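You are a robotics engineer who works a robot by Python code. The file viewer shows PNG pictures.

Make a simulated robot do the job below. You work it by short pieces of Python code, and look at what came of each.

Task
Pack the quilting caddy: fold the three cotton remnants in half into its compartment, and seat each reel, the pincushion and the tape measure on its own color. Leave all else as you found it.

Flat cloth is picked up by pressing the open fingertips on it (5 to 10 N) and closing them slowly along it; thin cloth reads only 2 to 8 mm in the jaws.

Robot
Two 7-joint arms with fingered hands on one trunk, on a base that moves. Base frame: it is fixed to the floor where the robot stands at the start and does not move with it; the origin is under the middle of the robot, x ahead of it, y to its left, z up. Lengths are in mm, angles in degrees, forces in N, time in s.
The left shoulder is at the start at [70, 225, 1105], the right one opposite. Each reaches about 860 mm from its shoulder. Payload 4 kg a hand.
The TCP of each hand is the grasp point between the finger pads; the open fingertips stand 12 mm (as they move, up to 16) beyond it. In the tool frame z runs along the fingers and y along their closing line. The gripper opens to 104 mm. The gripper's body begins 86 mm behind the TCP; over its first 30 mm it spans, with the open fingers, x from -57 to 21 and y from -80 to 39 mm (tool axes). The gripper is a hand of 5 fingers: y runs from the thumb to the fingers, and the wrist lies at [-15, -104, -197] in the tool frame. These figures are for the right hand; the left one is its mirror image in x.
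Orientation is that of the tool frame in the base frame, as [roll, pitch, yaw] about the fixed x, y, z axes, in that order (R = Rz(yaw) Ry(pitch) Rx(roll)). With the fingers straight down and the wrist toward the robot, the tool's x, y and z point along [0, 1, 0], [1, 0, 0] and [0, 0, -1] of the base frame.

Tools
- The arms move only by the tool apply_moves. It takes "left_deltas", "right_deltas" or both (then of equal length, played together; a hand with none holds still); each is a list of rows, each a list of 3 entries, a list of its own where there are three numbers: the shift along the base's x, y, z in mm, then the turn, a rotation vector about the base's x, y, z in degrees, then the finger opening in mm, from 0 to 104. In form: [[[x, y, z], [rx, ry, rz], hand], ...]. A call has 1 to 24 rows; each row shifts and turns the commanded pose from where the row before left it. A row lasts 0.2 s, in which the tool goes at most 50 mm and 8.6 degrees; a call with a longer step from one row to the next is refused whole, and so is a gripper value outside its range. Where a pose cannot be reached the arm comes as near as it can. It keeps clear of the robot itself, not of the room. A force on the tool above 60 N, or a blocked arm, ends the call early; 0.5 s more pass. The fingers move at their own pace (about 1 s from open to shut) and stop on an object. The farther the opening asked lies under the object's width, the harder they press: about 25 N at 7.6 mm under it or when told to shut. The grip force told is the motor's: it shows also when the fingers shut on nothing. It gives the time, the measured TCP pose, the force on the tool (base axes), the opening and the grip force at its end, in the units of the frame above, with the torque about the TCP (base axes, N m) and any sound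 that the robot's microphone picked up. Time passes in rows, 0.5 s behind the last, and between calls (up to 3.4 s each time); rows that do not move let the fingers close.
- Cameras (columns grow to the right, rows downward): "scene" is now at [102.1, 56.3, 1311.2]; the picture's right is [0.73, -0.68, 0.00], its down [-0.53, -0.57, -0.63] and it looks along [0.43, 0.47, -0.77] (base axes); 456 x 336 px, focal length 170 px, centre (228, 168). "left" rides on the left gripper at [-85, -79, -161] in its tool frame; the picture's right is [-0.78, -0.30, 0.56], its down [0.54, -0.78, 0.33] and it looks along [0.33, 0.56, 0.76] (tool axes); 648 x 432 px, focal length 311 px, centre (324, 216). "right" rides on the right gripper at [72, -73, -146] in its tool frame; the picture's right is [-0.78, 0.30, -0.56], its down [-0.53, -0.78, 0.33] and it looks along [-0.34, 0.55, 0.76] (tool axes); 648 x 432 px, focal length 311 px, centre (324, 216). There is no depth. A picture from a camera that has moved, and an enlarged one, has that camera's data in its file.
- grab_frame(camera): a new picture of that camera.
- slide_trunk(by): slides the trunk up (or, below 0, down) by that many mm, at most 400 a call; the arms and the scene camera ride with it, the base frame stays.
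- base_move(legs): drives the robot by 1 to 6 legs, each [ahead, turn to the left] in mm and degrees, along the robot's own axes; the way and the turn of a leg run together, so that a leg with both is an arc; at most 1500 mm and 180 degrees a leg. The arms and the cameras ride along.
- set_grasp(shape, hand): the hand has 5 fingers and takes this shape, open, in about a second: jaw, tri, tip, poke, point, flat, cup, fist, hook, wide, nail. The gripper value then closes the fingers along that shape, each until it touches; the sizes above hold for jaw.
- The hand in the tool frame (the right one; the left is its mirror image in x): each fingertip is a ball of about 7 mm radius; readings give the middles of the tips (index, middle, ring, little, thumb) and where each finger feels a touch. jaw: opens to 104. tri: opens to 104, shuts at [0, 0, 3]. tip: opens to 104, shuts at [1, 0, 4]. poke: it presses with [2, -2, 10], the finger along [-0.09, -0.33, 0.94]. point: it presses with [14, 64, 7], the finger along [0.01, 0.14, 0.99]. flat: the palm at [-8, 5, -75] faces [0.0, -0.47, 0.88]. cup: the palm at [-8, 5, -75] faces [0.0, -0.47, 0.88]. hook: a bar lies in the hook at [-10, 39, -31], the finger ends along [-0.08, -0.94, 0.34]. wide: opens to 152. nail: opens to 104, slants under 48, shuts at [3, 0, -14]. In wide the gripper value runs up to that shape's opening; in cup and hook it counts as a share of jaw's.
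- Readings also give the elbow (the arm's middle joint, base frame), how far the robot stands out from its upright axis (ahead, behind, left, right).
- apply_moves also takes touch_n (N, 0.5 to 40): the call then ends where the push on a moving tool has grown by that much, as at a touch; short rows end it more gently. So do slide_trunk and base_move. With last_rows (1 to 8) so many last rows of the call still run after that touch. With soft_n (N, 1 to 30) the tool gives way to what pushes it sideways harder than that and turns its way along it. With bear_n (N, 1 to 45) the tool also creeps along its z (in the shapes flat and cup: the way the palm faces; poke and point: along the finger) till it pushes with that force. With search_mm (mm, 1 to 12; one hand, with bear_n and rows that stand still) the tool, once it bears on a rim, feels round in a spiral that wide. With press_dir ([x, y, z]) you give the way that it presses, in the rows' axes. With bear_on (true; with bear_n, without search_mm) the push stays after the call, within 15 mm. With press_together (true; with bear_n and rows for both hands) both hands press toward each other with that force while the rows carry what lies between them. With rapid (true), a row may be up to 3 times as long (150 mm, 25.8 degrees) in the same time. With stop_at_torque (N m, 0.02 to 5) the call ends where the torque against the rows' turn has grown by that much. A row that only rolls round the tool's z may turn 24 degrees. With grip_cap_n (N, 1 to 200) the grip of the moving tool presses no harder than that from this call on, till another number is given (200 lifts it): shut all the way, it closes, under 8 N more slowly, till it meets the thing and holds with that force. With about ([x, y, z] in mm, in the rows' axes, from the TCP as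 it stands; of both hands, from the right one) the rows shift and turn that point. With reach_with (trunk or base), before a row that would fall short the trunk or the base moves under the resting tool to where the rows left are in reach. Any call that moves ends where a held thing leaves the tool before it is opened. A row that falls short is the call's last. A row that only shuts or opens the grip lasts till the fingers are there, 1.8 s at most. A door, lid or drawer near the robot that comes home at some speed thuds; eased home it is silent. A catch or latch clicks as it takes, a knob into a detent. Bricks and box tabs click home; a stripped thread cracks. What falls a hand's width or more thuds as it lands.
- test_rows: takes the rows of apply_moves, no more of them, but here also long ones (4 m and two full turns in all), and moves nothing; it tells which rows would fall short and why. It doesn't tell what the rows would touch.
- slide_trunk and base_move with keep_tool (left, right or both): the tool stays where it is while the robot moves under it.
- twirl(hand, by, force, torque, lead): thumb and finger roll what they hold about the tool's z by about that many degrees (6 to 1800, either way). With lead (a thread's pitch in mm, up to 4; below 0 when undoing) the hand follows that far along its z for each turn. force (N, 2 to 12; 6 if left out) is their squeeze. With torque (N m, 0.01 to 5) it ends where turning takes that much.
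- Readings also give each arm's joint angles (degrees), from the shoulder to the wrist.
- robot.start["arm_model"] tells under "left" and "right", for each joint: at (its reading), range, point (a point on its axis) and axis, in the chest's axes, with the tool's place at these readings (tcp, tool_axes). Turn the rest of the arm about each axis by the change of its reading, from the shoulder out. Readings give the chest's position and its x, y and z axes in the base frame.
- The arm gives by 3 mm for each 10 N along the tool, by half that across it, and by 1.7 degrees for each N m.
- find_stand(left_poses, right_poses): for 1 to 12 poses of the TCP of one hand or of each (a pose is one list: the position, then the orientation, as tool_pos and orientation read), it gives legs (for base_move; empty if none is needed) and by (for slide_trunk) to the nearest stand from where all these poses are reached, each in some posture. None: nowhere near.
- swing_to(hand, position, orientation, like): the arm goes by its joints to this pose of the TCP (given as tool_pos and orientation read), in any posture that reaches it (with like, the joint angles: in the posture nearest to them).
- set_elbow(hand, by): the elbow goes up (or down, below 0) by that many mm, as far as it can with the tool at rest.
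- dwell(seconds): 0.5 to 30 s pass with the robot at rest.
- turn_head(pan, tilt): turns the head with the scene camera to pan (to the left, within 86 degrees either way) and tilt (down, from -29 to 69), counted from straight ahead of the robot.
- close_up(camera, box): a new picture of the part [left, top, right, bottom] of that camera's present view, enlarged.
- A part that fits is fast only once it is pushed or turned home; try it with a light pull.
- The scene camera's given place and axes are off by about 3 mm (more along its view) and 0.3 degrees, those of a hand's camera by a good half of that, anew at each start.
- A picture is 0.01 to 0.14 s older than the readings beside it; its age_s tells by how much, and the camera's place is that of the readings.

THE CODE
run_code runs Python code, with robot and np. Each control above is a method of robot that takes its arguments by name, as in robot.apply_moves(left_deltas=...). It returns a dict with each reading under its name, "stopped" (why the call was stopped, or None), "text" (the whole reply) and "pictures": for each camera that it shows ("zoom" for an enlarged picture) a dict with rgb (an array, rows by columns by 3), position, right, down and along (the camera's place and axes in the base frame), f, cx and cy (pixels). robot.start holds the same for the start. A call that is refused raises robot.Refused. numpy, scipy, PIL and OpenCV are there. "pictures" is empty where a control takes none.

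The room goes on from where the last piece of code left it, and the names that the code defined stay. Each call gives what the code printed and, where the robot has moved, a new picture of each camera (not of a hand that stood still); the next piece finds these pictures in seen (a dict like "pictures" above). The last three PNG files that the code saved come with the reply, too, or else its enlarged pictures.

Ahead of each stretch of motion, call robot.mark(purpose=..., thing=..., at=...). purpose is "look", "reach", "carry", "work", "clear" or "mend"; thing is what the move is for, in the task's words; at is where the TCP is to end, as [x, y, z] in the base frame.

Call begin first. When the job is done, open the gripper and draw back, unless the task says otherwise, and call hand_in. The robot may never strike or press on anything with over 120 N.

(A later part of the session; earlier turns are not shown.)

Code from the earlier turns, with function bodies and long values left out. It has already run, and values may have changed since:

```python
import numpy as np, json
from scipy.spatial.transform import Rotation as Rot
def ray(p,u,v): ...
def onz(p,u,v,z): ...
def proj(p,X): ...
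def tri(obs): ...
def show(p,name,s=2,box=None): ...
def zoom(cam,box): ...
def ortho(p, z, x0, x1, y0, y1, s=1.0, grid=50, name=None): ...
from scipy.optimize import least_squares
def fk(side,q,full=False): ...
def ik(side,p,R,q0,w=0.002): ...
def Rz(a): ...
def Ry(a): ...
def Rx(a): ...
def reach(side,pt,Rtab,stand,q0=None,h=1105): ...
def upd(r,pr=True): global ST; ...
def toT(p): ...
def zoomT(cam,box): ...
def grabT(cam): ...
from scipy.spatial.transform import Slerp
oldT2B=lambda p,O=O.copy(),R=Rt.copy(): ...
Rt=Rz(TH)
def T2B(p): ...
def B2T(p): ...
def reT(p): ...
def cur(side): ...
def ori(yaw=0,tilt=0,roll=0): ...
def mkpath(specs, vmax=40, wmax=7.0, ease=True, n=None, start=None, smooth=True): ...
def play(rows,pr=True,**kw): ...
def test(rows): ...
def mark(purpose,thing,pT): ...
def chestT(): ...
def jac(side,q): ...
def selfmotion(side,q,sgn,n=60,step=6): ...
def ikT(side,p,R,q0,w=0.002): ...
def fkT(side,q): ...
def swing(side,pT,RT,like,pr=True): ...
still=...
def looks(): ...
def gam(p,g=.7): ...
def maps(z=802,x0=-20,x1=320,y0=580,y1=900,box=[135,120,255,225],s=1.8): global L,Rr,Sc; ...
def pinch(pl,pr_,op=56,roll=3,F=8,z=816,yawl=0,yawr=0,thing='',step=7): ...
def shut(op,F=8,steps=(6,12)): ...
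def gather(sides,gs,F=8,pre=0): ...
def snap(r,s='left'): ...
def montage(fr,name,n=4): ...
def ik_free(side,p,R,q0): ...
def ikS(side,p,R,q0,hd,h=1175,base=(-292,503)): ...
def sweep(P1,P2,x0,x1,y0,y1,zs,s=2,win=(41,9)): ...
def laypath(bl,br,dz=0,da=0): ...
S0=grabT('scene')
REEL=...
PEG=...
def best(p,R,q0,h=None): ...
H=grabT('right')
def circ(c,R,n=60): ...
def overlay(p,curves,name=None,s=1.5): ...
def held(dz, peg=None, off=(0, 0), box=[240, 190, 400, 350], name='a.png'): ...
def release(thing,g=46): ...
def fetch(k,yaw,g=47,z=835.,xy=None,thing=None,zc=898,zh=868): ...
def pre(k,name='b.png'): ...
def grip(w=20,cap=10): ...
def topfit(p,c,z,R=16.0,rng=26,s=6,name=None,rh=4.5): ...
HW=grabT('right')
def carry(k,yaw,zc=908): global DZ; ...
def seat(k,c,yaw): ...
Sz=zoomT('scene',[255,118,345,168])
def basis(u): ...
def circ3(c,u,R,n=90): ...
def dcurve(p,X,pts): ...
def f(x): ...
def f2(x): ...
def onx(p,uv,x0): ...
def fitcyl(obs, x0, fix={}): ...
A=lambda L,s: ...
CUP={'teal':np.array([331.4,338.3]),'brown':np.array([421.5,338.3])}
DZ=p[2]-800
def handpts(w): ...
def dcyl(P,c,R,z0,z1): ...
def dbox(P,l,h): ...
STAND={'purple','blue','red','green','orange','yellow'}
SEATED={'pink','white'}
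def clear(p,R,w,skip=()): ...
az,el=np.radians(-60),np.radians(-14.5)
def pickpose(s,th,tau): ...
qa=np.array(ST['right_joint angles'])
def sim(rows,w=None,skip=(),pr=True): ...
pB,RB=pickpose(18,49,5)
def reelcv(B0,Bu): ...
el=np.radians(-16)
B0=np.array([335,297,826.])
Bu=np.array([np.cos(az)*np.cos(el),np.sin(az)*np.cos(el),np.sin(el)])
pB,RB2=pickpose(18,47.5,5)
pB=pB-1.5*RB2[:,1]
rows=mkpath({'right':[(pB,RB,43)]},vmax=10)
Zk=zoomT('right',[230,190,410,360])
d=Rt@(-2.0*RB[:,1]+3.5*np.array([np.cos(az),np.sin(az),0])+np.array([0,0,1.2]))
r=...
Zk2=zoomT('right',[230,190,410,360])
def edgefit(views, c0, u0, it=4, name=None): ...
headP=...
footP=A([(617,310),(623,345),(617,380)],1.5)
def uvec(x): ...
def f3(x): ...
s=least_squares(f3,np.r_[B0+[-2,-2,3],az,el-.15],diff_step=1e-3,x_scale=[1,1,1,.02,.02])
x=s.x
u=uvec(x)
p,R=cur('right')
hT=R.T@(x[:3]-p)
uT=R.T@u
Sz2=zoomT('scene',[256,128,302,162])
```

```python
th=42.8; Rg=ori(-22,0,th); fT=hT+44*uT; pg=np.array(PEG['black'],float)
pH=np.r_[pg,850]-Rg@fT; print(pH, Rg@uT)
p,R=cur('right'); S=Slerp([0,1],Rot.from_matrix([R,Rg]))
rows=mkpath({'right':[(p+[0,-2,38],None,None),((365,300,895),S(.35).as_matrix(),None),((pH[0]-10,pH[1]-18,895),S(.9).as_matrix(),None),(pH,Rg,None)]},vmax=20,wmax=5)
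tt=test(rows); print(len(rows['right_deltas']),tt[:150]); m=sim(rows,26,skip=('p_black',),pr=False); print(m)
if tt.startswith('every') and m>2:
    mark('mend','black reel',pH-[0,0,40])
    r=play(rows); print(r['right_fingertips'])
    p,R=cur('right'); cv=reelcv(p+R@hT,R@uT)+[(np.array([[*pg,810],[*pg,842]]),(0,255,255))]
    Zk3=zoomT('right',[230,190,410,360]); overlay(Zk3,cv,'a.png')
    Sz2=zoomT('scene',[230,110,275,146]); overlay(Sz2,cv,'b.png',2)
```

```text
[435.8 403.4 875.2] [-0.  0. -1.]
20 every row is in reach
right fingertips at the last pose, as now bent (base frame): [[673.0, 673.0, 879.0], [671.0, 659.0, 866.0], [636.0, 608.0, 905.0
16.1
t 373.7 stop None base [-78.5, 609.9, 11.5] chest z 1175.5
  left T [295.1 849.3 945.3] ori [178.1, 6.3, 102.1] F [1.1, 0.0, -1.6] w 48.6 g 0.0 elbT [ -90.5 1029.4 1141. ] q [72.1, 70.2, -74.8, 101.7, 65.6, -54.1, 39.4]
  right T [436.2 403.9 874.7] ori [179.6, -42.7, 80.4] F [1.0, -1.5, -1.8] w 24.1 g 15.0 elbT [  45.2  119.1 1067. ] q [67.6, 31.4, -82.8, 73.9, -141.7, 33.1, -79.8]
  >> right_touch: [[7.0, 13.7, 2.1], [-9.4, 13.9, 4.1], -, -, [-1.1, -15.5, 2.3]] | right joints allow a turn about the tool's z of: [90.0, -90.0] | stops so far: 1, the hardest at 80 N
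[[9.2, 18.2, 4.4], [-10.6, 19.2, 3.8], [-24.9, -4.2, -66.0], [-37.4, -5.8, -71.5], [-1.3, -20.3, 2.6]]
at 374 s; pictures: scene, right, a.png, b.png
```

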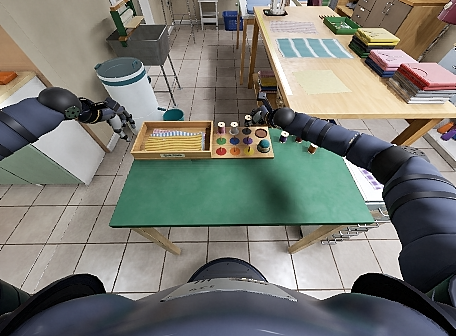

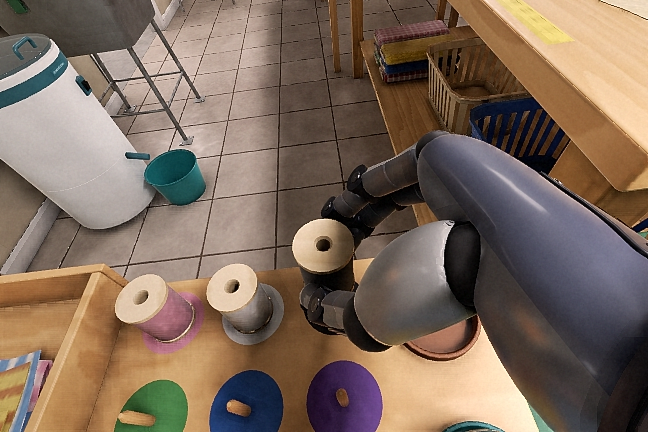

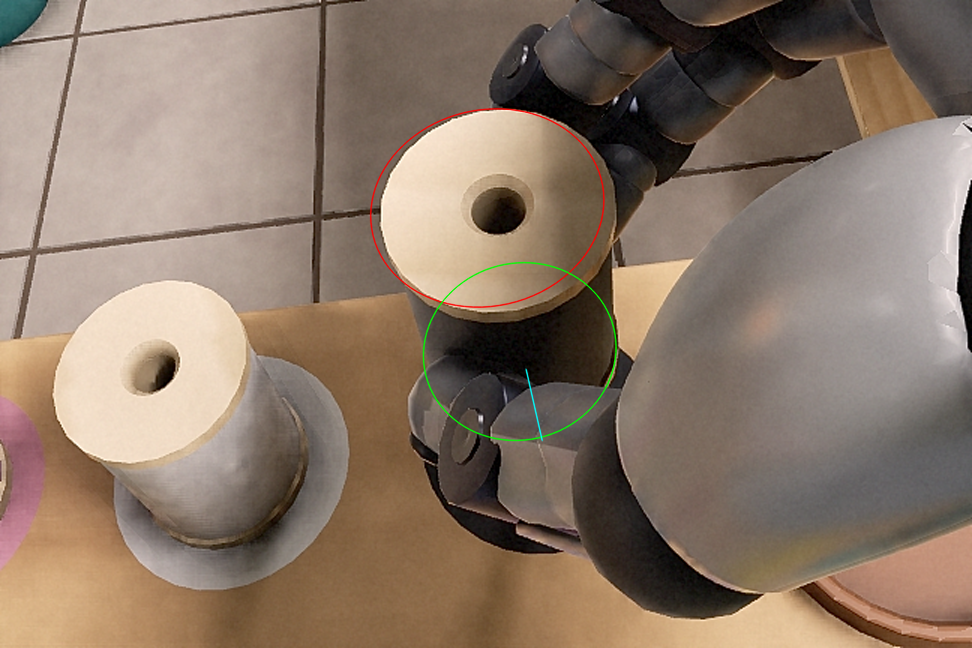

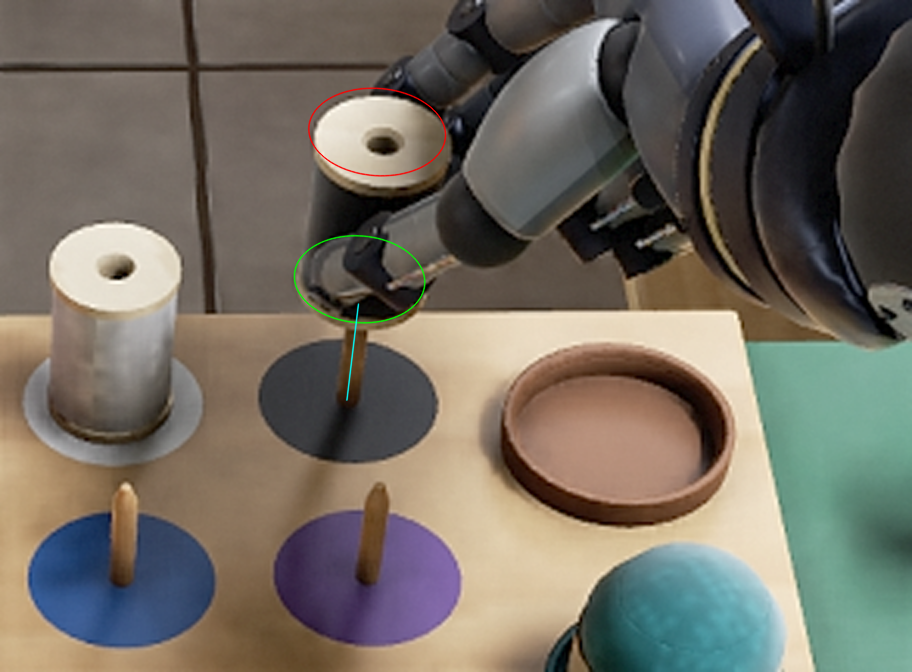

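```python
headH=A([(381,215),(393,170),(440,127),(500,109),(560,122),(600,158),(615,205),(598,255),(555,292),(495,309),(435,298),(395,260)],1.5)
footH=A([(613,315),(617,345),(608,380)],1.5)
headS=A([(313,140),(330,110),(380,96),(430,110),(451,142),(432,173),(385,186),(335,173)],2)
footS=A([(302,288),(320,315),(360,329),(400,323),(424,303)],2)
def f4(x):
    u=np.array([x[3],x[4],-1.]); u/=np.linalg.norm(u); Ah=circ3(x[:3],u,16,900); Bf=circ3(x[:3]+44*u,u,16,900)
    return np.r_[dcurve(Zk3,Ah,headH),dcurve(Zk3,Bf,footH),dcurve(Sz2,Ah,headS),dcurve(Sz2,Bf,footS)]
s=least_squares(f4,np.r_[p+R@hT,.01,.01],diff_step=None,x_scale=[1,1,1,.02,.02]); x=s.x; u=np.array([x[3],x[4],-1.]); u/=np.linalg.norm(u)
print('head',x[:3],'foot',x[:3]+44*u,'tilt',np.degrees(x[3:]),np.abs(s.fun).max())
print(tri([(Zk3,498/1.5,204/1.5),(Sz2,382/2,141/2)]))
cv=reelcv(x[:3],u)+[(circ([*pg,810],23),(0,255,255)),(circ([*PEG['white'],810],23),(0,255,255))]
overlay(Zk3,cv,'a.png'); overlay(Sz2,cv,'b.png',2);
```

```text
head [439.6 405.1 890.6] foot [440.4 405.8 846.6] tilt [1. 1.] 2.4238340998840187
(array([440.4, 404.9, 889.3]), array([0.2, 0.2]))
at 374 s; pictures: a.png, b.png
```

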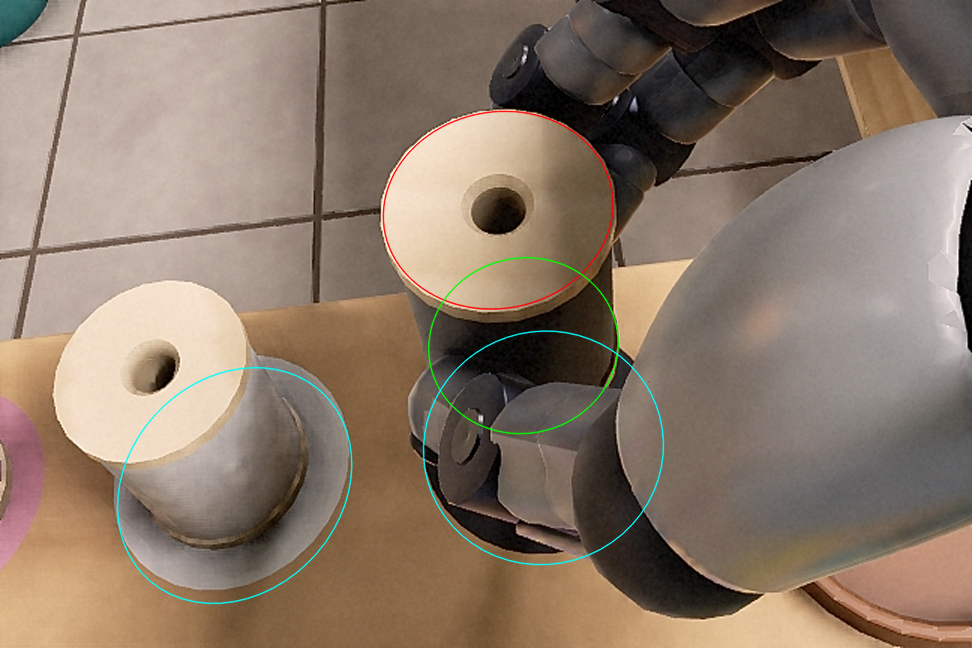

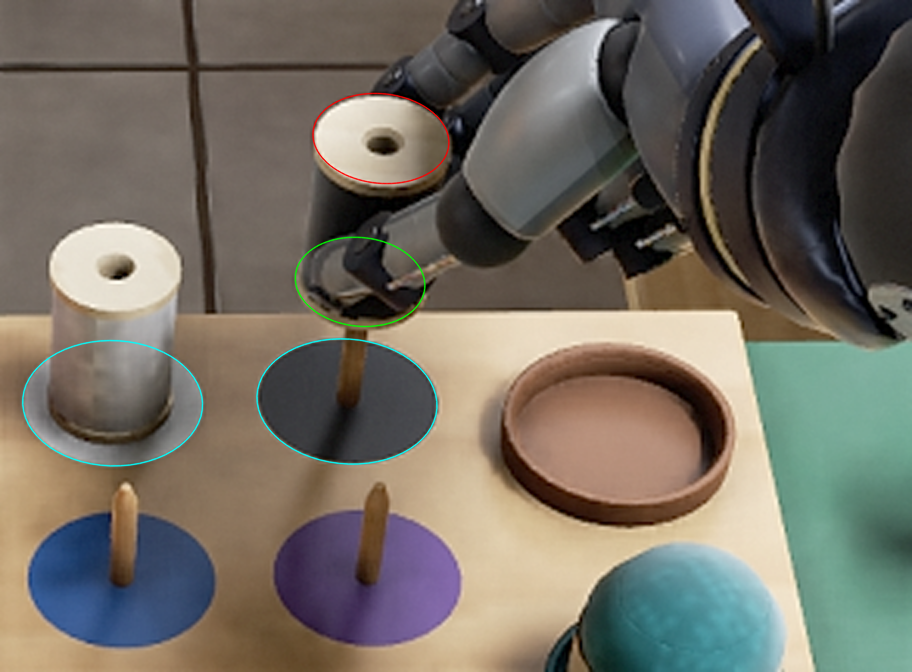

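```python
wd=A([(258,357),(300,368),(335,405),(348,450),(335,510),(290,562),(220,589),(160,578),(125,540),(114,495)],1.5)
y,e=fitcyl([(Zk3,wd,'top')],[*PEG['white'],23,810,800],fix={2,3,4}); dl=np.array(PEG['white'])-y[:2]; print(dl,e)
Zk3=dict(Zk3); Zk3['position']=Zk3['position']+np.r_[dl,0]
s=least_squares(f4,x,x_scale=[1,1,1,.02,.02]); x=s.x; u=np.array([x[3],x[4],-1.]); u/=np.linalg.norm(u); foot=x[:3]+44*u
print('head',x[:3],'foot',foot,'tilt',np.degrees(x[3:]),np.abs(s.fun).max())
p,R=cur('right'); d=pg-foot[:2]; dz=foot[2]-810; print(d,dz)
print(clear(p+np.r_[d,-dz],R,40,('p_black',)))
```

```text
[-2.4 -0.8] 1.0316297481127492
head [436.4 404.3 892.2] foot [437.2 405.2 848.3] tilt [1.  1.2] 2.4860370430549006
[0.3 0.8] 38.25708603096734
[(10.5, 'mid', 'board'), (11.1, 'lit', 'browncup'), (13.1, 'thumb', 'p_purple'), (16.6, 'thumb', 'board')]
at 374 s; pictures: none, as the robot has not moved
```

```python
mark('mend','black reel',p+np.r_[d,-dz])
rows=mkpath({'right':[(p+np.r_[d,-4],None,None),(p+np.r_[d,-dz-1],None,None)]},vmax=5,ease=False,smooth=False)
p0=p.copy(); r=play(rows,touch_n=6); p,R=cur('right'); print('foot z',foot[2]+p[2]-p0[2])
Zk4=zoomT('right',[200,190,410,380]); show(Zk4,'a.png',1.5); Sz2=zoomT('scene',[230,110,275,146]); overlay(Sz2,[(circ([*pg,854],16),(255,0,0)),(circ([*pg,810],16),(0,255,0))],'b.png',2);
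```

```text
t 375.8 stop None base [-78.5, 609.9, 11.5] chest z 1175.6
  left T [295.2 849.3 945.3] ori [178.2, 6.3, 102.1] F [-0.1, -0.3, -1.8] w 48.6 g 0.1 elbT [ -90.5 1029.4 1141. ] q [72.1, 70.2, -74.8, 101.7, 65.6, -54.1, 39.4]
  right T [436.6 404.1 836.7] ori [179.5, -42.7, 80.4] F [1.9, 1.2, 0.5] w 23.8 g 15.4 elbT [  42.4  130.  1047. ] q [64.0, 29.4, -82.6, 69.5, -145.3, 29.3, -78.8]
  >> right_touch: [[5.7, 13.9, 1.7], [-7.8, 14.1, 3.9], -, -, [-1.1, -15.2, 1.8]] | right joints allow a turn about the tool's z of: [90.0, -80.0] | stops so far: 1, the hardest at 80 N
foot z 810.2570860309672
at 376 s; pictures: scene, right, a.png, b.png
```

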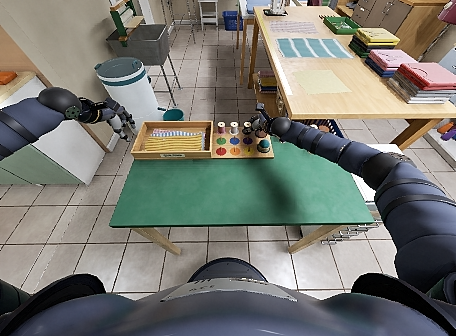

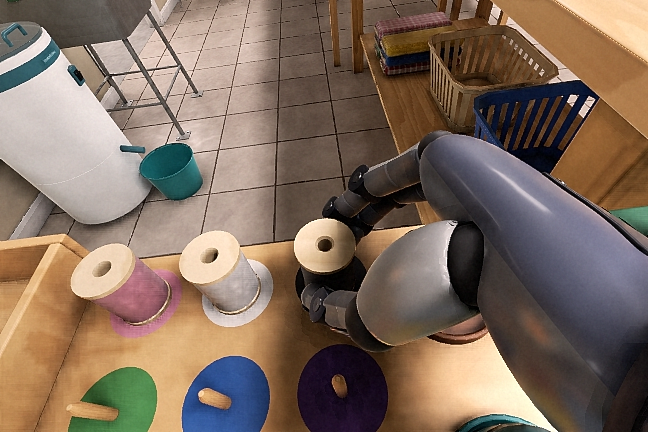

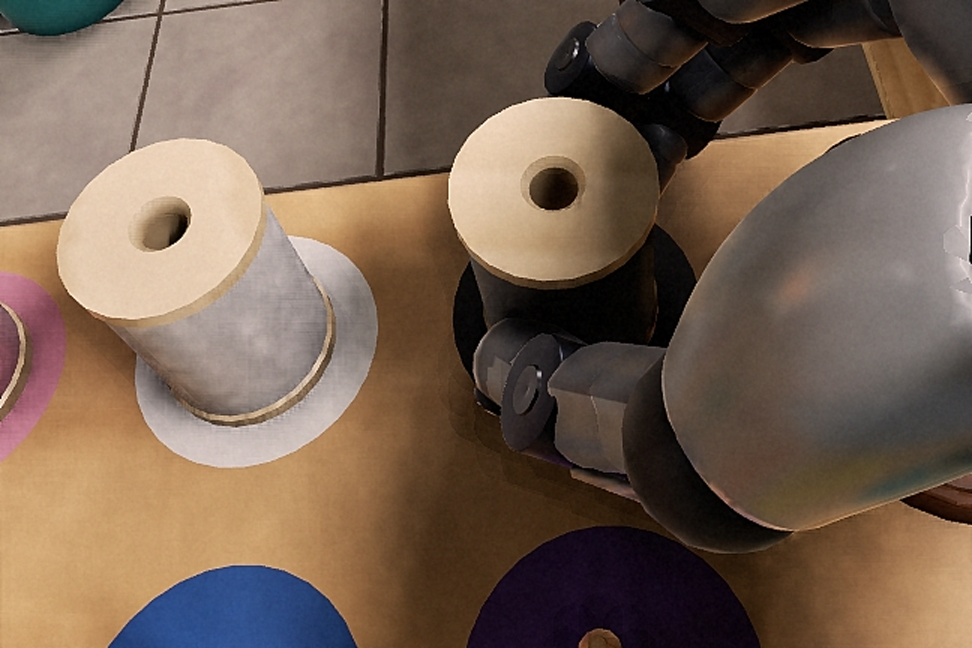

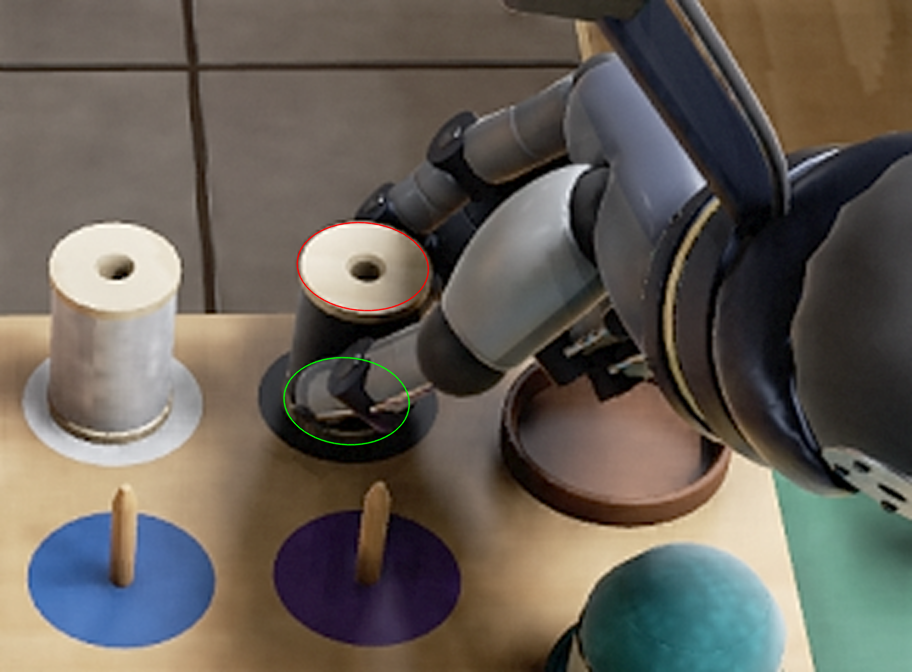

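```python
print('bench',tri([(H,537/1.5,82/1.5),(Sz,415/2.2,45/2.2)]),tri([(H,505/1.5,110/1.5),(Sz,398/2.2,100/2.2)]))
SEATED.add('black')
for k2,ys in [('green',(-25,-35,-45)),('blue',(-25,-35,-45)),('purple',(-25,-35,-45)),('red',(-25,-35,-45))]:
    for y_ in ys:
        q,e,m=best((*PEG[k2],842),ori(y_),qa)
        print(k2,y_,'e%.0f m%.0f'%(e,m),clear((*PEG[k2],841),ori(y_),42,('p_'+k2,))[:2])
def fetch(k,yaw,g=46,z=831.,xy=None,thing=None,zc=896,zh=868,run=True):
    p,R=cur('right'); t=np.array(REEL[k] if xy is None else xy,float); Rg=ori(yaw)
    S=Slerp([0,1],Rot.from_matrix([R,Rg]))
    m1=p[:2]+(t-p[:2])*.1; m2=p[:2]+(t-p[:2])*.88
    rows=mkpath({'right':[((p[0],p[1],max(p[2],876)),None,None),((*m1,zc),S(.1).as_matrix(),g),((*m2,zc-6),S(.92).as_matrix(),g),((*t,zh),Rg,g),((*t,z),Rg,g)]},vmax=34,wmax=6.5)
    tt=test(rows); m=sim(rows,skip=('r_'+k,),pr=False); print('rows',len(rows['right_deltas']),'min clearance',m)
    if not tt.startswith('every') or m<1: print(tt); sim(rows,skip=('r_'+k,)); return None
    mark('reach',thing or k+' reel',[*t,z])
    r=play(rows,pr=False); p,_=cur('right'); print('at',p,'F',r['right_ft_force'],'w',r['right_gripper_width'],'touch',r.get('right_touch'),'stop',r['stopped'],'q',r['right_joint angles'])
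    return r
def grip(cap=15):
    r=play({'right_deltas':still(1,0)+still(1,0)},pr=False,grip_cap_n=cap); print('grip w',r['right_gripper_width'],'g',r['right_grip_force'],'touch',r.get('right_touch'),'F',r['right_ft_force'],'stop',r['stopped']); return r
r=release('black reel',44); print(r['right_gripper_width'],r.get('right_touch'))
r=fetch('green',-27)
if r: c,sc,o=pre('green')
Sz=zoomT('scene',[200,115,280,165]); show(Sz,'a.png',2)
```

```text
bench (array([481.6, 194.8, 874.7]), array([1.5, 1.5])) (array([462.1, 203.4, 862.1]), array([0.6, 0.6]))
green -25 e0 m20 [(-1.2, 'idx', 'p_pink'), (13.8, 'mid', 'p_pink')]
green -35 e0 m16 [(4.0, 'idx', 'p_pink'), (12.5, 'thumb', 'wall')]
green -45 e0 m10 [(8.5, 'thumb', 'wall'), (10.4, 'idx', 'p_pink')]
blue -25 e0 m30 [(-1.2, 'idx', 'p_white'), (13.8, 'mid', 'p_white')]
blue -35 e0 m27 [(4.0, 'idx', 'p_white'), (20.0, 'idx', 'board')]
blue -45 e0 m22 [(10.4, 'idx', 'p_white'), (20.0, 'idx', 'board')]
purple -25 e0 m35 [(-1.2, 'idx', 'p_black'), (13.8, 'mid', 'p_black')]
purple -35 e0 m35 [(4.0, 'idx', 'p_black'), (20.0, 'idx', 'board')]
purple -45 e0 m32 [(10.4, 'idx', 'p_black'), (20.0, 'idx', 'board')]
red -25 e0 m25 [(13.6, 'idx', 'p_green'), (17.3, 'thumb', 'wall')]
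red -35 e0 m21 [(12.5, 'thumb', 'wall'), (18.2, 'idx', 'p_green')]
red -45 e0 m18 [(8.5, 'thumb', 'wall'), (20.0, 'idx', 'board')]
  >> left_mean force: [0.16, -0.89, -1.35] | right_mean force: [0.36, 0.8, -0.59] | right joints allow a turn about the tool's z of: [90.0, -80.0] | stops so far: 1, the hardest at 80 N
43.6 None
rows 14 min clearance 6.0
  >> right_touch: [-, [-6.0, 59.1, -33.8], -, -, -] | right joints allow a turn about the tool's z of: [50.0, -20.0] | stops so far: 1, the hardest at 80 N
at [428.3  97.2 830.2] F [-5.4, 0.4, -0.4] w 44.3 touch [None, [-6.0, 59.1, -33.8], None, None, None] stop None q [77.9, 39.3, -96.4, 53.2, -121.2, 48.1, -122.8]
reel [429.7 100.3] score 0.61 tool off [ 3.4 -0.1]
at 381 s; pictures: scene, right, b.png, a.png
```

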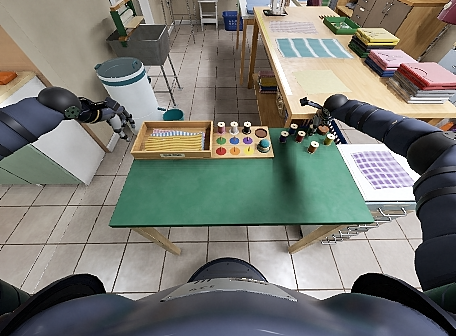

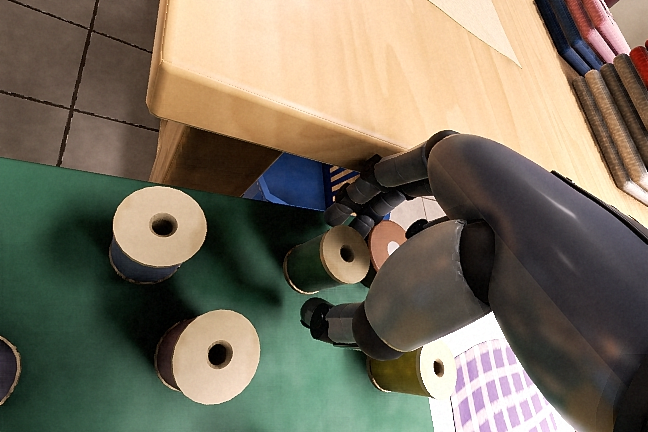

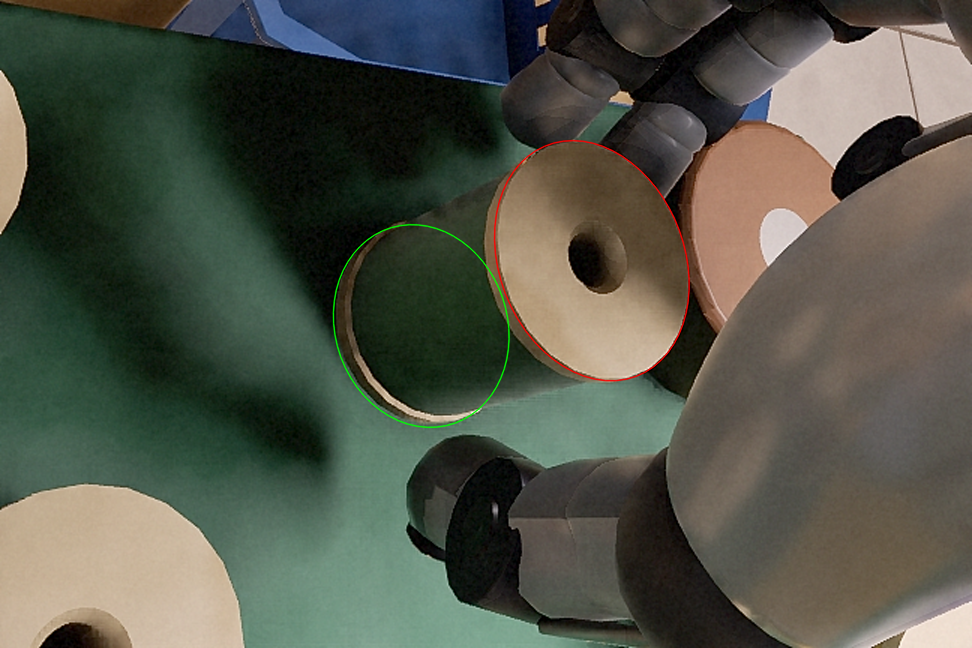

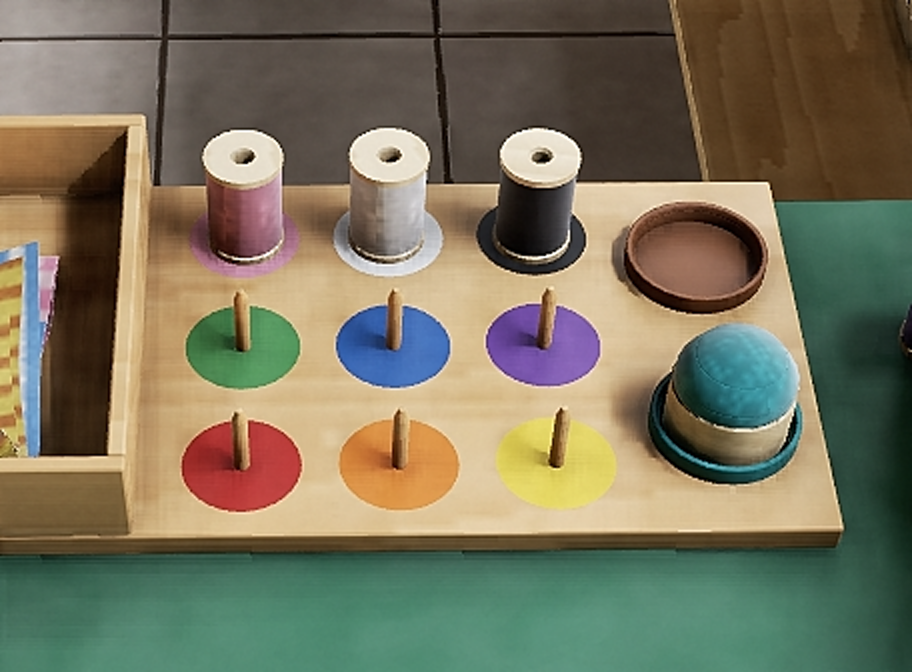

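```python
HG=grabT('right')
d=Rt@np.array([-3.8,2.0,0]); mark('reach','green reel',[426.4,100.6,830.5])
r=play({'right_deltas':[[[float(v) for v in d],[0,0,0],46]]+still(1,46)},pr=False); print(cur('right')[0],r['right_ft_force'],r.get('right_touch'))
if not r.get('right_touch'):
    r=grip(); c,sc,o=pre('green')
HG2=grabT('right'); show(HG2,'a.png',1.6); show(H,'c.png',1.6)
```

```text
>> right_touch: [-, [-6.0, 60.5, -35.3], -, -, -] | right joints allow a turn about the tool's z of: [50.0, -20.0] | stops so far: 1, the hardest at 80 N
[426.   99.8 830. ] [-0.9, -1.4, -1.8] [None, [-6.0, 60.5, -35.3], None, None, None]
at 381 s; pictures: scene, a.png, c.png
```

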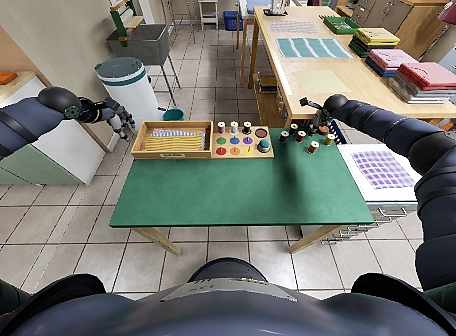

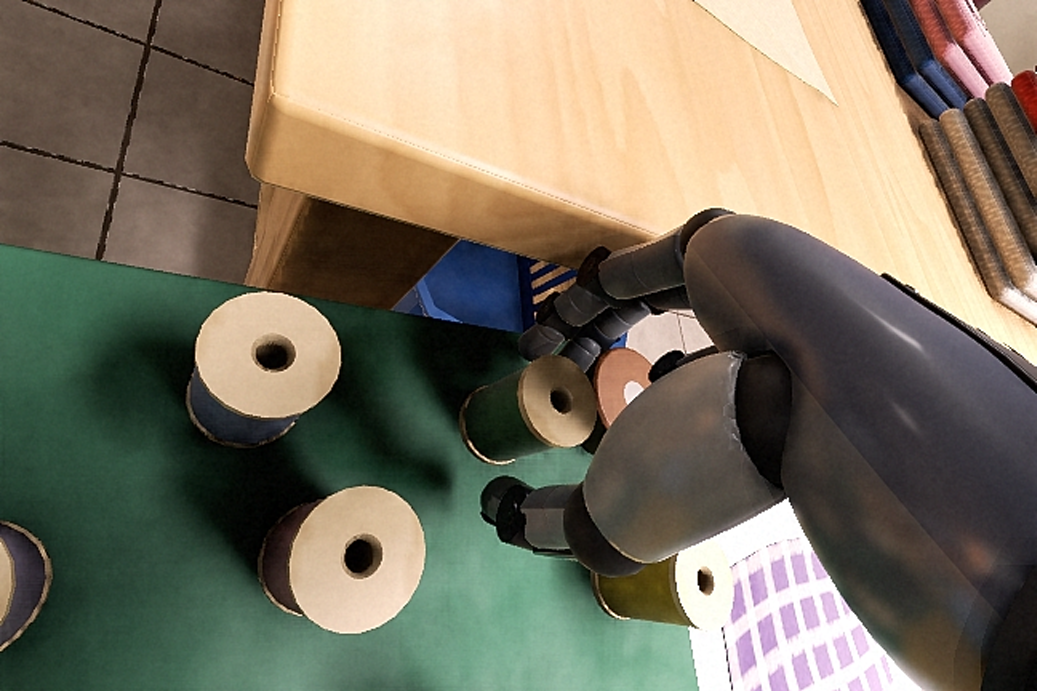

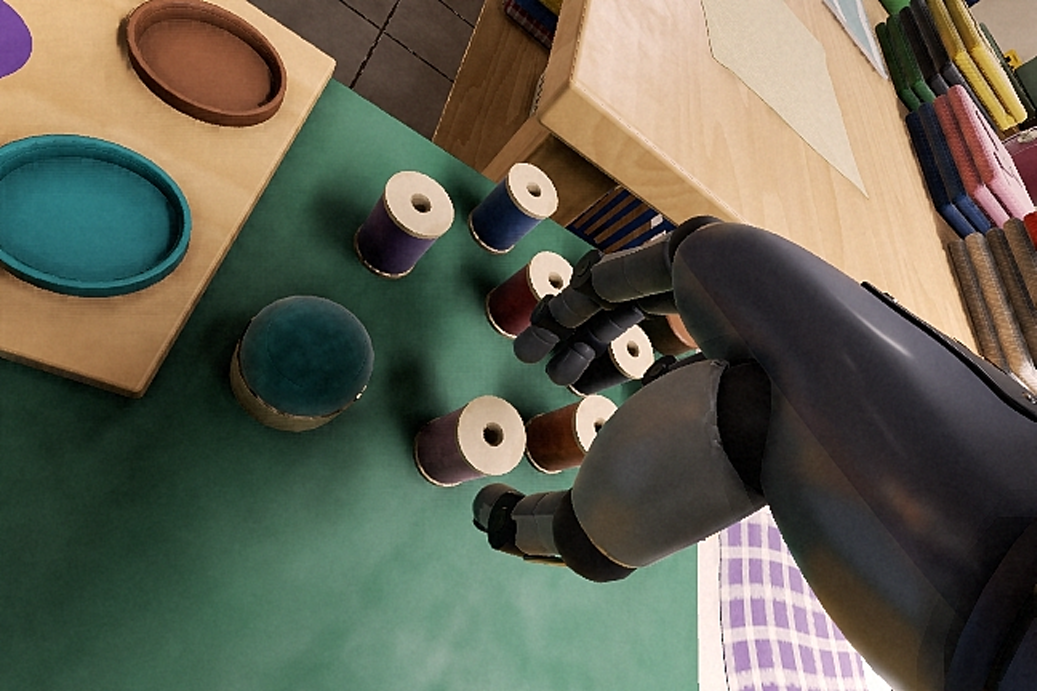

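```python
ct,e=tri([(HG2,273/1.6,96/1.6),(H,572/1.6,84/1.6)]); cb,e2=tri([(HG2,260/1.6,181/1.6),(H,540/1.6,119/1.6)]); print(ct,e,cb,e2)
print(onz(HG2,655/1.6,235/1.6,ct[2]),onz(H,740/1.6,220/1.6,ct[2]),onz(HG2,570/1.6,267/1.6,cb[2]),onz(H,678/1.6,224/1.6,cb[2]))
p,R=cur('right'); print('touch',p+R@np.array([-6,60.5,-35.3]))
S1=zoomT('scene',[270,95,380,150]); show(S1,'a.png',2)
ortho(HW,cb[2],380,520,-80,240,3,10,'b.png');
```

```text
[479.2 196.7 878.6] [0.9 0.9] [478.7 196.2 851. ] [0.4 0.4]
[479.4  79.8 878.6] [477.   58.5 878.6] [477.7  94.7 851. ] [476.1  83.4 851. ]
touch [477.1  66.8 865.2]
at 381 s; pictures: a.png, b.png
```

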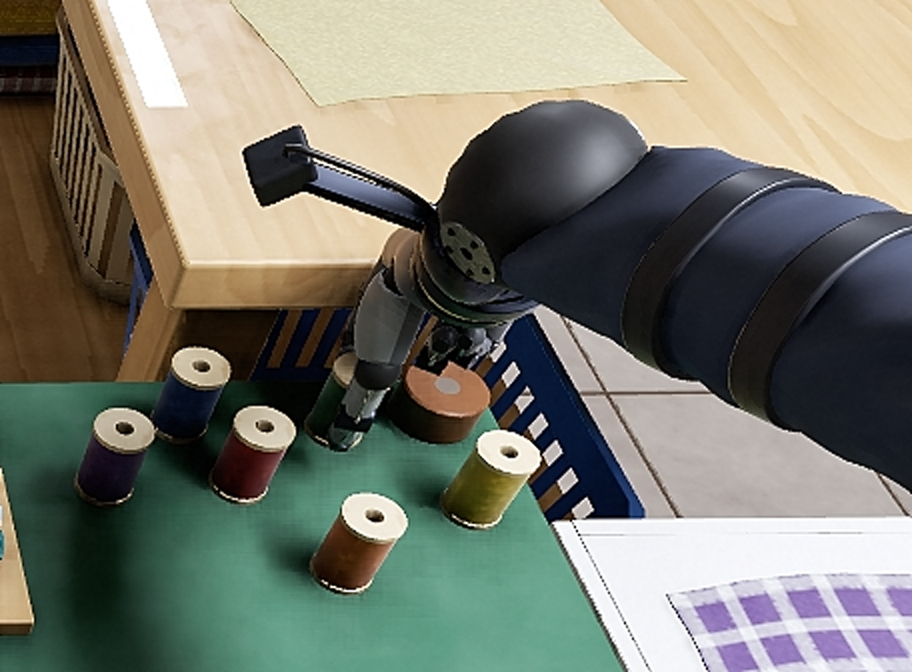

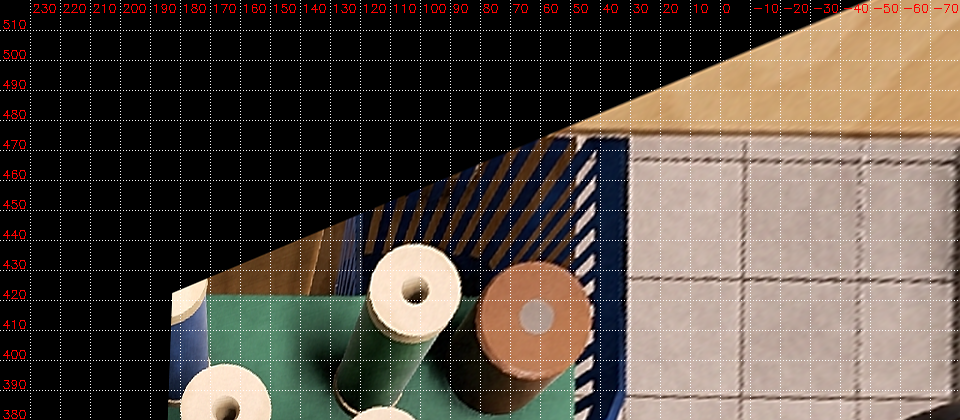

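```python
def handpts(w):
    h=w/2; ch={'idx':[(9,h+7,4,8.5),(9,h+18,-6,8.5),(10,h+23,-31,10),(11,26,-79,12)],
     'mid':[(-9,h+7,4,8.5),(-9,h+19,-6,8.5),(-8,h+28,-34,10),(-8,28,-79,12)],
     'ring':[(-25,-7,-55,7),(-25,3,-38,8),(-25,26,-37,9),(-26,24,-79,11)],
     'lit':[(-36,-8,-62,7),(-40,2,-46,8),(-45,22,-45,9),(-46,18,-85,11)],
     'thumb':[(0,-h-7,3,8.5),(0,-h-12,-12,10),(0,-h-15,-43,13),(0,-22,-81,21)],
     'palm':[(-45,27,-95,12),(-45,-60,-105,14),(-15,-104,-197,45),(8,-60,-105,14),(8,27,-95,12)],
     'cam':[(78,-79,-141,35),(78,-79,-142,35)]}
    out={}
    for k_,L in ch.items():
        L=np.array(L,float); out[k_]=np.vstack([np.linspace(L[i],L[i+1],8) for i in range(len(L)-1)])
    return out
def clear(p,R,w,skip=()):
    res=[]
    for k_,L in handpts(w).items():
        P=np.array(p)+L[:,:3]@R.T; rr=L[:,3]
        ob={'table':P[:,2]-800,'board':dbox(P,(283,300,790),(470,566,810)),'wall':dbox(P,(283,566,790),(470,572,845)),
            'bench':dbox(P,(476,-900,850),(1500,199,881)),'leg':dbox(P,(490,110,0),(570,190,851)),
            'tealcup':dcyl(P,CUP['teal'],29,800,819),'browncup':dcyl(P,CUP['brown'],29,800,819),'tape':dcyl(P,(440,41),24,800,823),
            'pin':np.minimum(dcyl(P,CUP['teal'],24,800,834),np.linalg.norm(P-np.r_[CUP['teal'],829],axis=1)-24)}
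        for n in STAND: ob['r_'+n]=dcyl(P,REEL[n],16,800,844)
        for n in PEG: ob['p_'+n]=dcyl(P,PEG[n],16 if n in SEATED else 3.3,800,854 if n in SEATED else 842)
        for n,d in ob.items():
            if n not in skip: res.append((round(float((d-rr).min()),1),k_,n))
    return sorted(res)[:4]
print(clear(*cur('right'),46,('r_green',)))
d=Rt@np.array([-1.0,1.2,0])
r=play({'right_deltas':[[[float(v) for v in d],[0,0,0],46]]+still(1,46)+still(1,0)+still(1,0)},grip_cap_n=15); print(r['right_fingertips'])
c,sc,o=pre('green')
```

```text
[(-5.5, 'idx', 'bench'), (-1.7, 'mid', 'bench'), (5.9, 'mid', 'tape'), (17.4, 'mid', 'table')]
t 383.7 stop None base [-78.5, 609.9, 11.5] chest z 1174.6
  left T [295.1 849.3 945.2] ori [178.2, 6.3, 102.1] F [0.2, -0.1, -0.8] w 48.6 g 0.1 elbT [ -90.5 1029.4 1140. ] q [72.2, 70.2, -74.7, 101.8, 65.7, -54.2, 39.4]
  right T [426.  101.7 830.8] ori [-179.8, -0.1, 75.3] F [-0.4, -1.0, -2.6] w 23.8 g 12.4 elbT [  34.4   78.5 1118. ] q [78.1, 39.8, -96.4, 54.8, -121.4, 48.7, -122.1]
  >> left_mean force: [0.18, -0.34, -0.8] | right_mean force: [0.13, -1.13, -2.17] | right_touch: [[7.2, 11.6, 4.7], [-5.7, 13.1, 2.8], -, -, [0.0, -16.7, 2.2]] | right joints allow a turn about the tool's z of: [50.0, -20.0] | stops so far: 1, the hardest at 80 N
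[[10.2, 15.8, 3.4], [-7.3, 18.3, 3.1], [-24.7, -6.5, -60.7], [-36.3, -8.0, -66.2], [-0.4, -21.8, 3.1]]
reel [425.4 101.8] score 0.68 tool off [-0.2 -0.6]
at 384 s; pictures: scene, right, b.png
```

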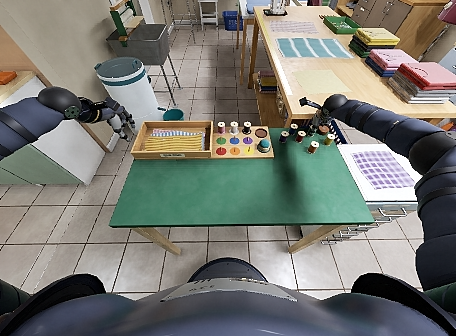

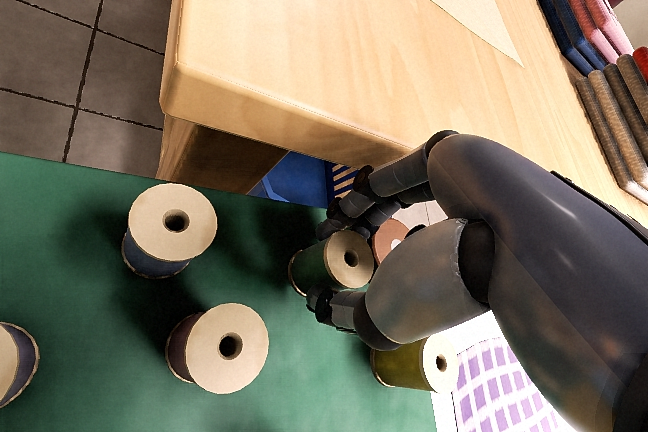

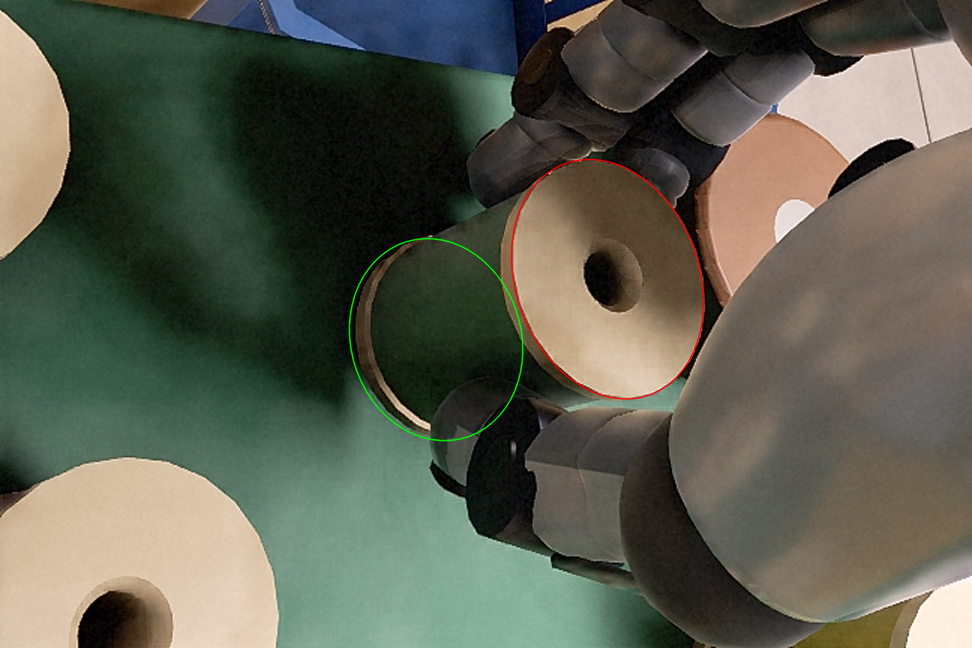

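```python
def carry(k,yaw,zc=902,back=0,Rg=None):
    global DZ
    p,R=cur('right'); DZ=p[2]-800; pg=np.array(PEG[k],float); Rg=ori(yaw)
    c,sc,_=topfit(zoomT('right',[240,190,400,350]),p[:2],844,rng=23)
    o=R.T@np.r_[c-p[:2],0] if sc>.3 else np.zeros(3)
    t=pg-(Rg@o)[:2]
    S=Slerp([0,1],Rot.from_matrix([R,Rg])); q=p[:2]-[back,0]
    m1=q+(t-q)*.1; m2=q+(t-q)*.92
    rows=mkpath({'right':[((*q,880),None,None),((*m1,zc),S(.08).as_matrix(),None),((*m2,zc),S(.95).as_matrix(),None),((*t,848+DZ),Rg,None)]},vmax=32,wmax=6)
    STAND.discard(k)
    tt=test(rows); m=sim(rows,26,skip=('p_'+k,),pr=False); print('rows',len(rows['right_deltas']),'min clearance',m)
    if not tt.startswith('every') or m<1: print(tt); sim(rows,26,skip=('p_'+k,)); return None
    mark('carry',k+' reel',[*t,810+DZ])
    r=play(rows,pr=False); print('in-hand',o[:2],'F',r['right_ft_force'],'w',r['right_gripper_width'],'g',r['right_grip_force'],'stop',r['stopped'],'q',r['right_joint angles'])
    if r['stopped']: return None
    c,Z=held(DZ,pg)
    p,_=cur('right')
    u,v=proj(S0,np.array([[*pg,850.]]))[0]
    Sz=zoomT('scene',[int(u-20),int(v-16),int(u+20),int(v+14)])
    overlay(Sz,[(circ([*c,p[2]-DZ+44],16),(255,0,0)),(circ([*c,p[2]-DZ],16),(0,255,0)),(np.array([[*pg,810],[*pg,842]]),(0,255,255))],'b.png',1.5)
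    return c
print(clear((*PEG['green'],841),ori(-42),40,('p_green',)))
c=carry('green',-42,back=8)
```

```text
[(7.9, 'idx', 'p_pink'), (10.2, 'thumb', 'wall'), (18.5, 'idx', 'board'), (18.5, 'mid', 'board')]
rows 17 min clearance 6.2
  >> right_touch: [[8.0, 12.2, 4.0], [-7.6, 12.7, 4.5], -, -, [0.1, -17.0, 3.3]] | right joints allow a turn about the tool's z of: [10.0, -80.0] | stops so far: 1, the hardest at 80 N
in-hand [-0.2 -0.6] F [0.9, -0.5, -2.2] w 22.0 g 14.6 stop None q [82.2, -9.0, -97.3, 46.4, -128.3, 86.7, -78.3]
tcp [374.8 526.2 878.8] top centre [374.  528.1] score 0.51 off [-0.8  1.9] ('to peg', array([ 1.5, -2.1]))
at 388 s; pictures: scene, right, a.png, b.png
```

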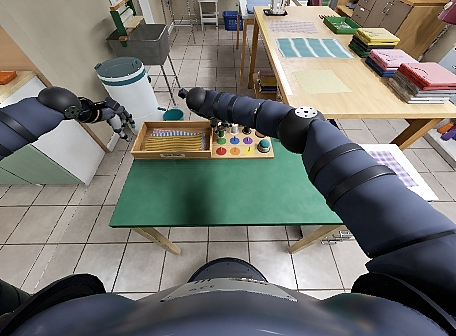

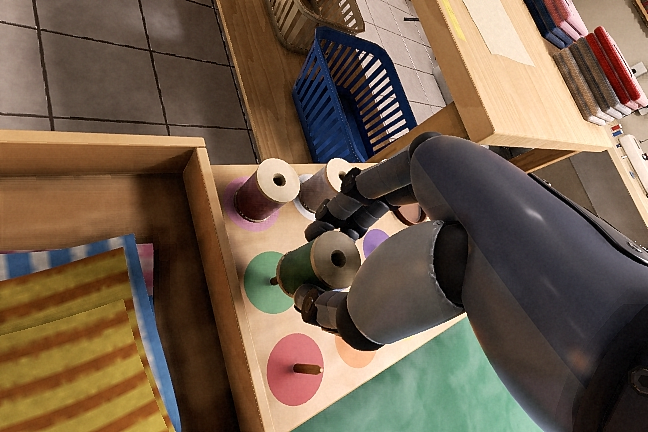

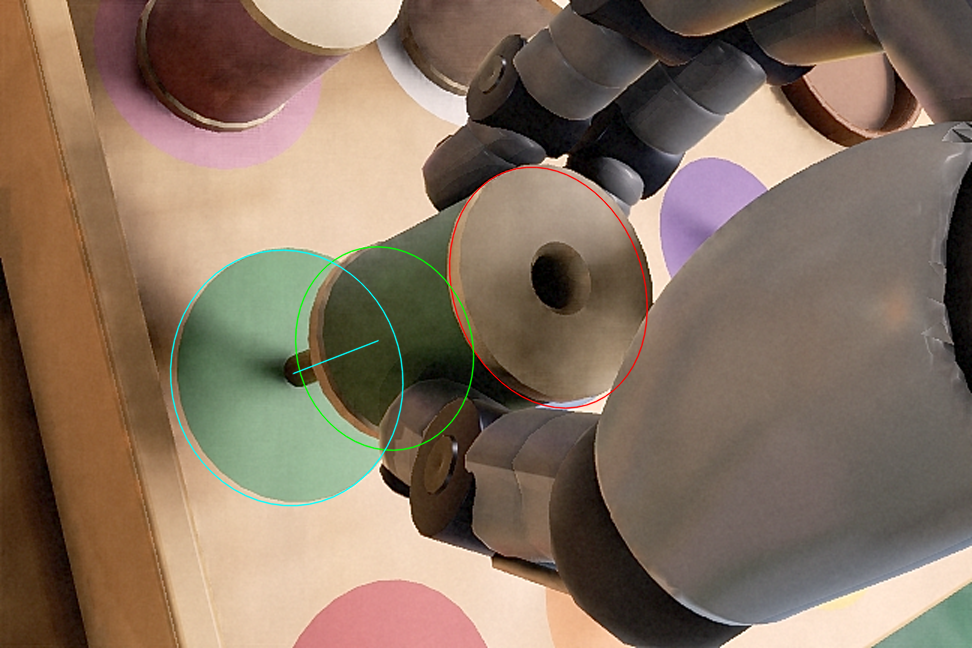

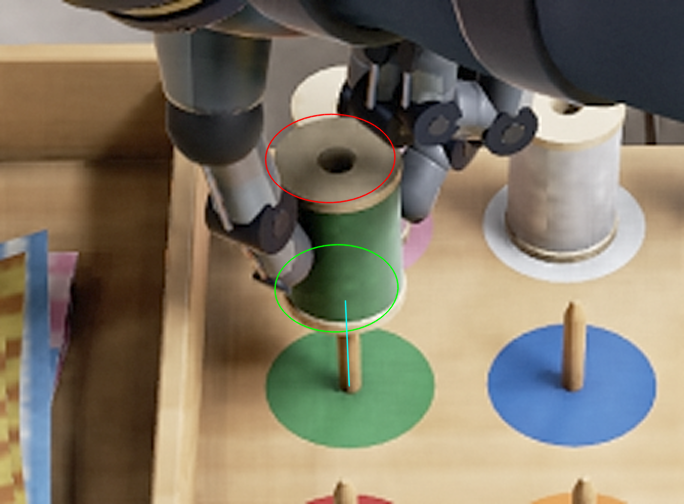

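```python
ok=seat('green',np.array([374,526.3]),-42); print(ok)
for k2 in ['blue','red','purple']:
    cc,s2,im=topfit(HG2,REEL[k2],844); print(k2,cc,round(s2,2))
for y_ in (-40,-50,-60,-70,-80):
    for tl in (0,8,15):
        q,e,m=best((*REEL['blue'],831),ori(y_,tl),qa)
        print(y_,tl,'e%.0f m%.0f'%(e,m),clear((*REEL['blue'],831),ori(y_,tl),44,('r_blue',))[:3])
```

```text
>> right_touch: [[7.9, 11.7, 3.6], [-7.2, 12.7, 4.3], -, -, [-0.2, -17.1, 2.6]] | right joints allow a turn about the tool's z of: [10.0, -80.0] | stops so far: 1, the hardest at 80 N | stopped in row 8 (right hand): the force on the tool changed by as much as was asked; the commanded pose now lies on the row's line, as far along as the tool got
seat: foot z 811.5 F [-1.6, -0.2, 1.2] stop stopped in row 8 (right hand): the force on the tool changed by as much as was asked; the commanded pose now lies on the row's line, as far along as the tool got
tcp [376.9 525.2 842.3] top centre [375.8 527.5] score 0.54 off [-1.1  2.2] ('to peg', array([-0.3, -1.5]))
True
blue [435.7 188.6] 0.86
red [388.1 166.3] 0.84
purple [387.8 240.1] 0.06
-40 0 e0 m38 [(-9.2, 'idx', 'bench'), (-1.5, 'mid', 'bench'), (7.0, 'idx', 'leg')]
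-40 8 e0 m32 [(-5.6, 'idx', 'bench'), (2.5, 'mid', 'bench'), (8.0, 'thumb', 'r_purple')]
-40 15 e0 m24 [(-1.9, 'idx', 'bench'), (4.0, 'thumb', 'r_purple'), (6.6, 'mid', 'bench')]
-50 0 e0 m38 [(-4.9, 'idx', 'bench'), (5.7, 'mid', 'bench'), (11.0, 'idx', 'leg')]
-50 8 e0 m34 [(-1.8, 'idx', 'bench'), (7.4, 'thumb', 'r_purple'), (9.0, 'mid', 'bench')]
-50 15 e0 m28 [(1.3, 'idx', 'bench'), (3.3, 'thumb', 'r_purple'), (12.1, 'thumb', 'table')]
-60 0 e0 m38 [(0.5, 'idx', 'bench'), (12.5, 'thumb', 'r_purple'), (13.6, 'mid', 'bench')]
-60 8 e0 m35 [(2.9, 'idx', 'bench'), (9.1, 'thumb', 'r_purple'), (15.5, 'thumb', 'table')]
-60 15 e0 m32 [(5.3, 'idx', 'bench'), (5.3, 'thumb', 'r_purple'), (12.1, 'thumb', 'table')]
-70 0 e0 m30 [(6.9, 'idx', 'bench'), (15.7, 'thumb', 'r_purple'), (18.5, 'idx', 'table')]
-70 8 e0 m33 [(8.5, 'idx', 'bench'), (12.7, 'thumb', 'r_purple'), (15.5, 'thumb', 'table')]
-70 15 e0 m34 [(9.7, 'thumb', 'r_purple'), (10.2, 'idx', 'bench'), (12.1, 'thumb', 'table')]
-80 0 e1 m6 [(14.0, 'idx', 'bench'), (17.5, 'ring', 'r_red'), (18.5, 'idx', 'table')]
-80 8 e1 m6 [(14.9, 'idx', 'bench'), (15.5, 'thumb', 'table'), (17.8, 'thumb', 'r_purple')]
-80 15 e3 m5 [(12.1, 'thumb', 'table'), (15.6, 'thumb', 'r_purple'), (15.7, 'idx', 'bench')]
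at 390 s; pictures: scene, right, c.png
```

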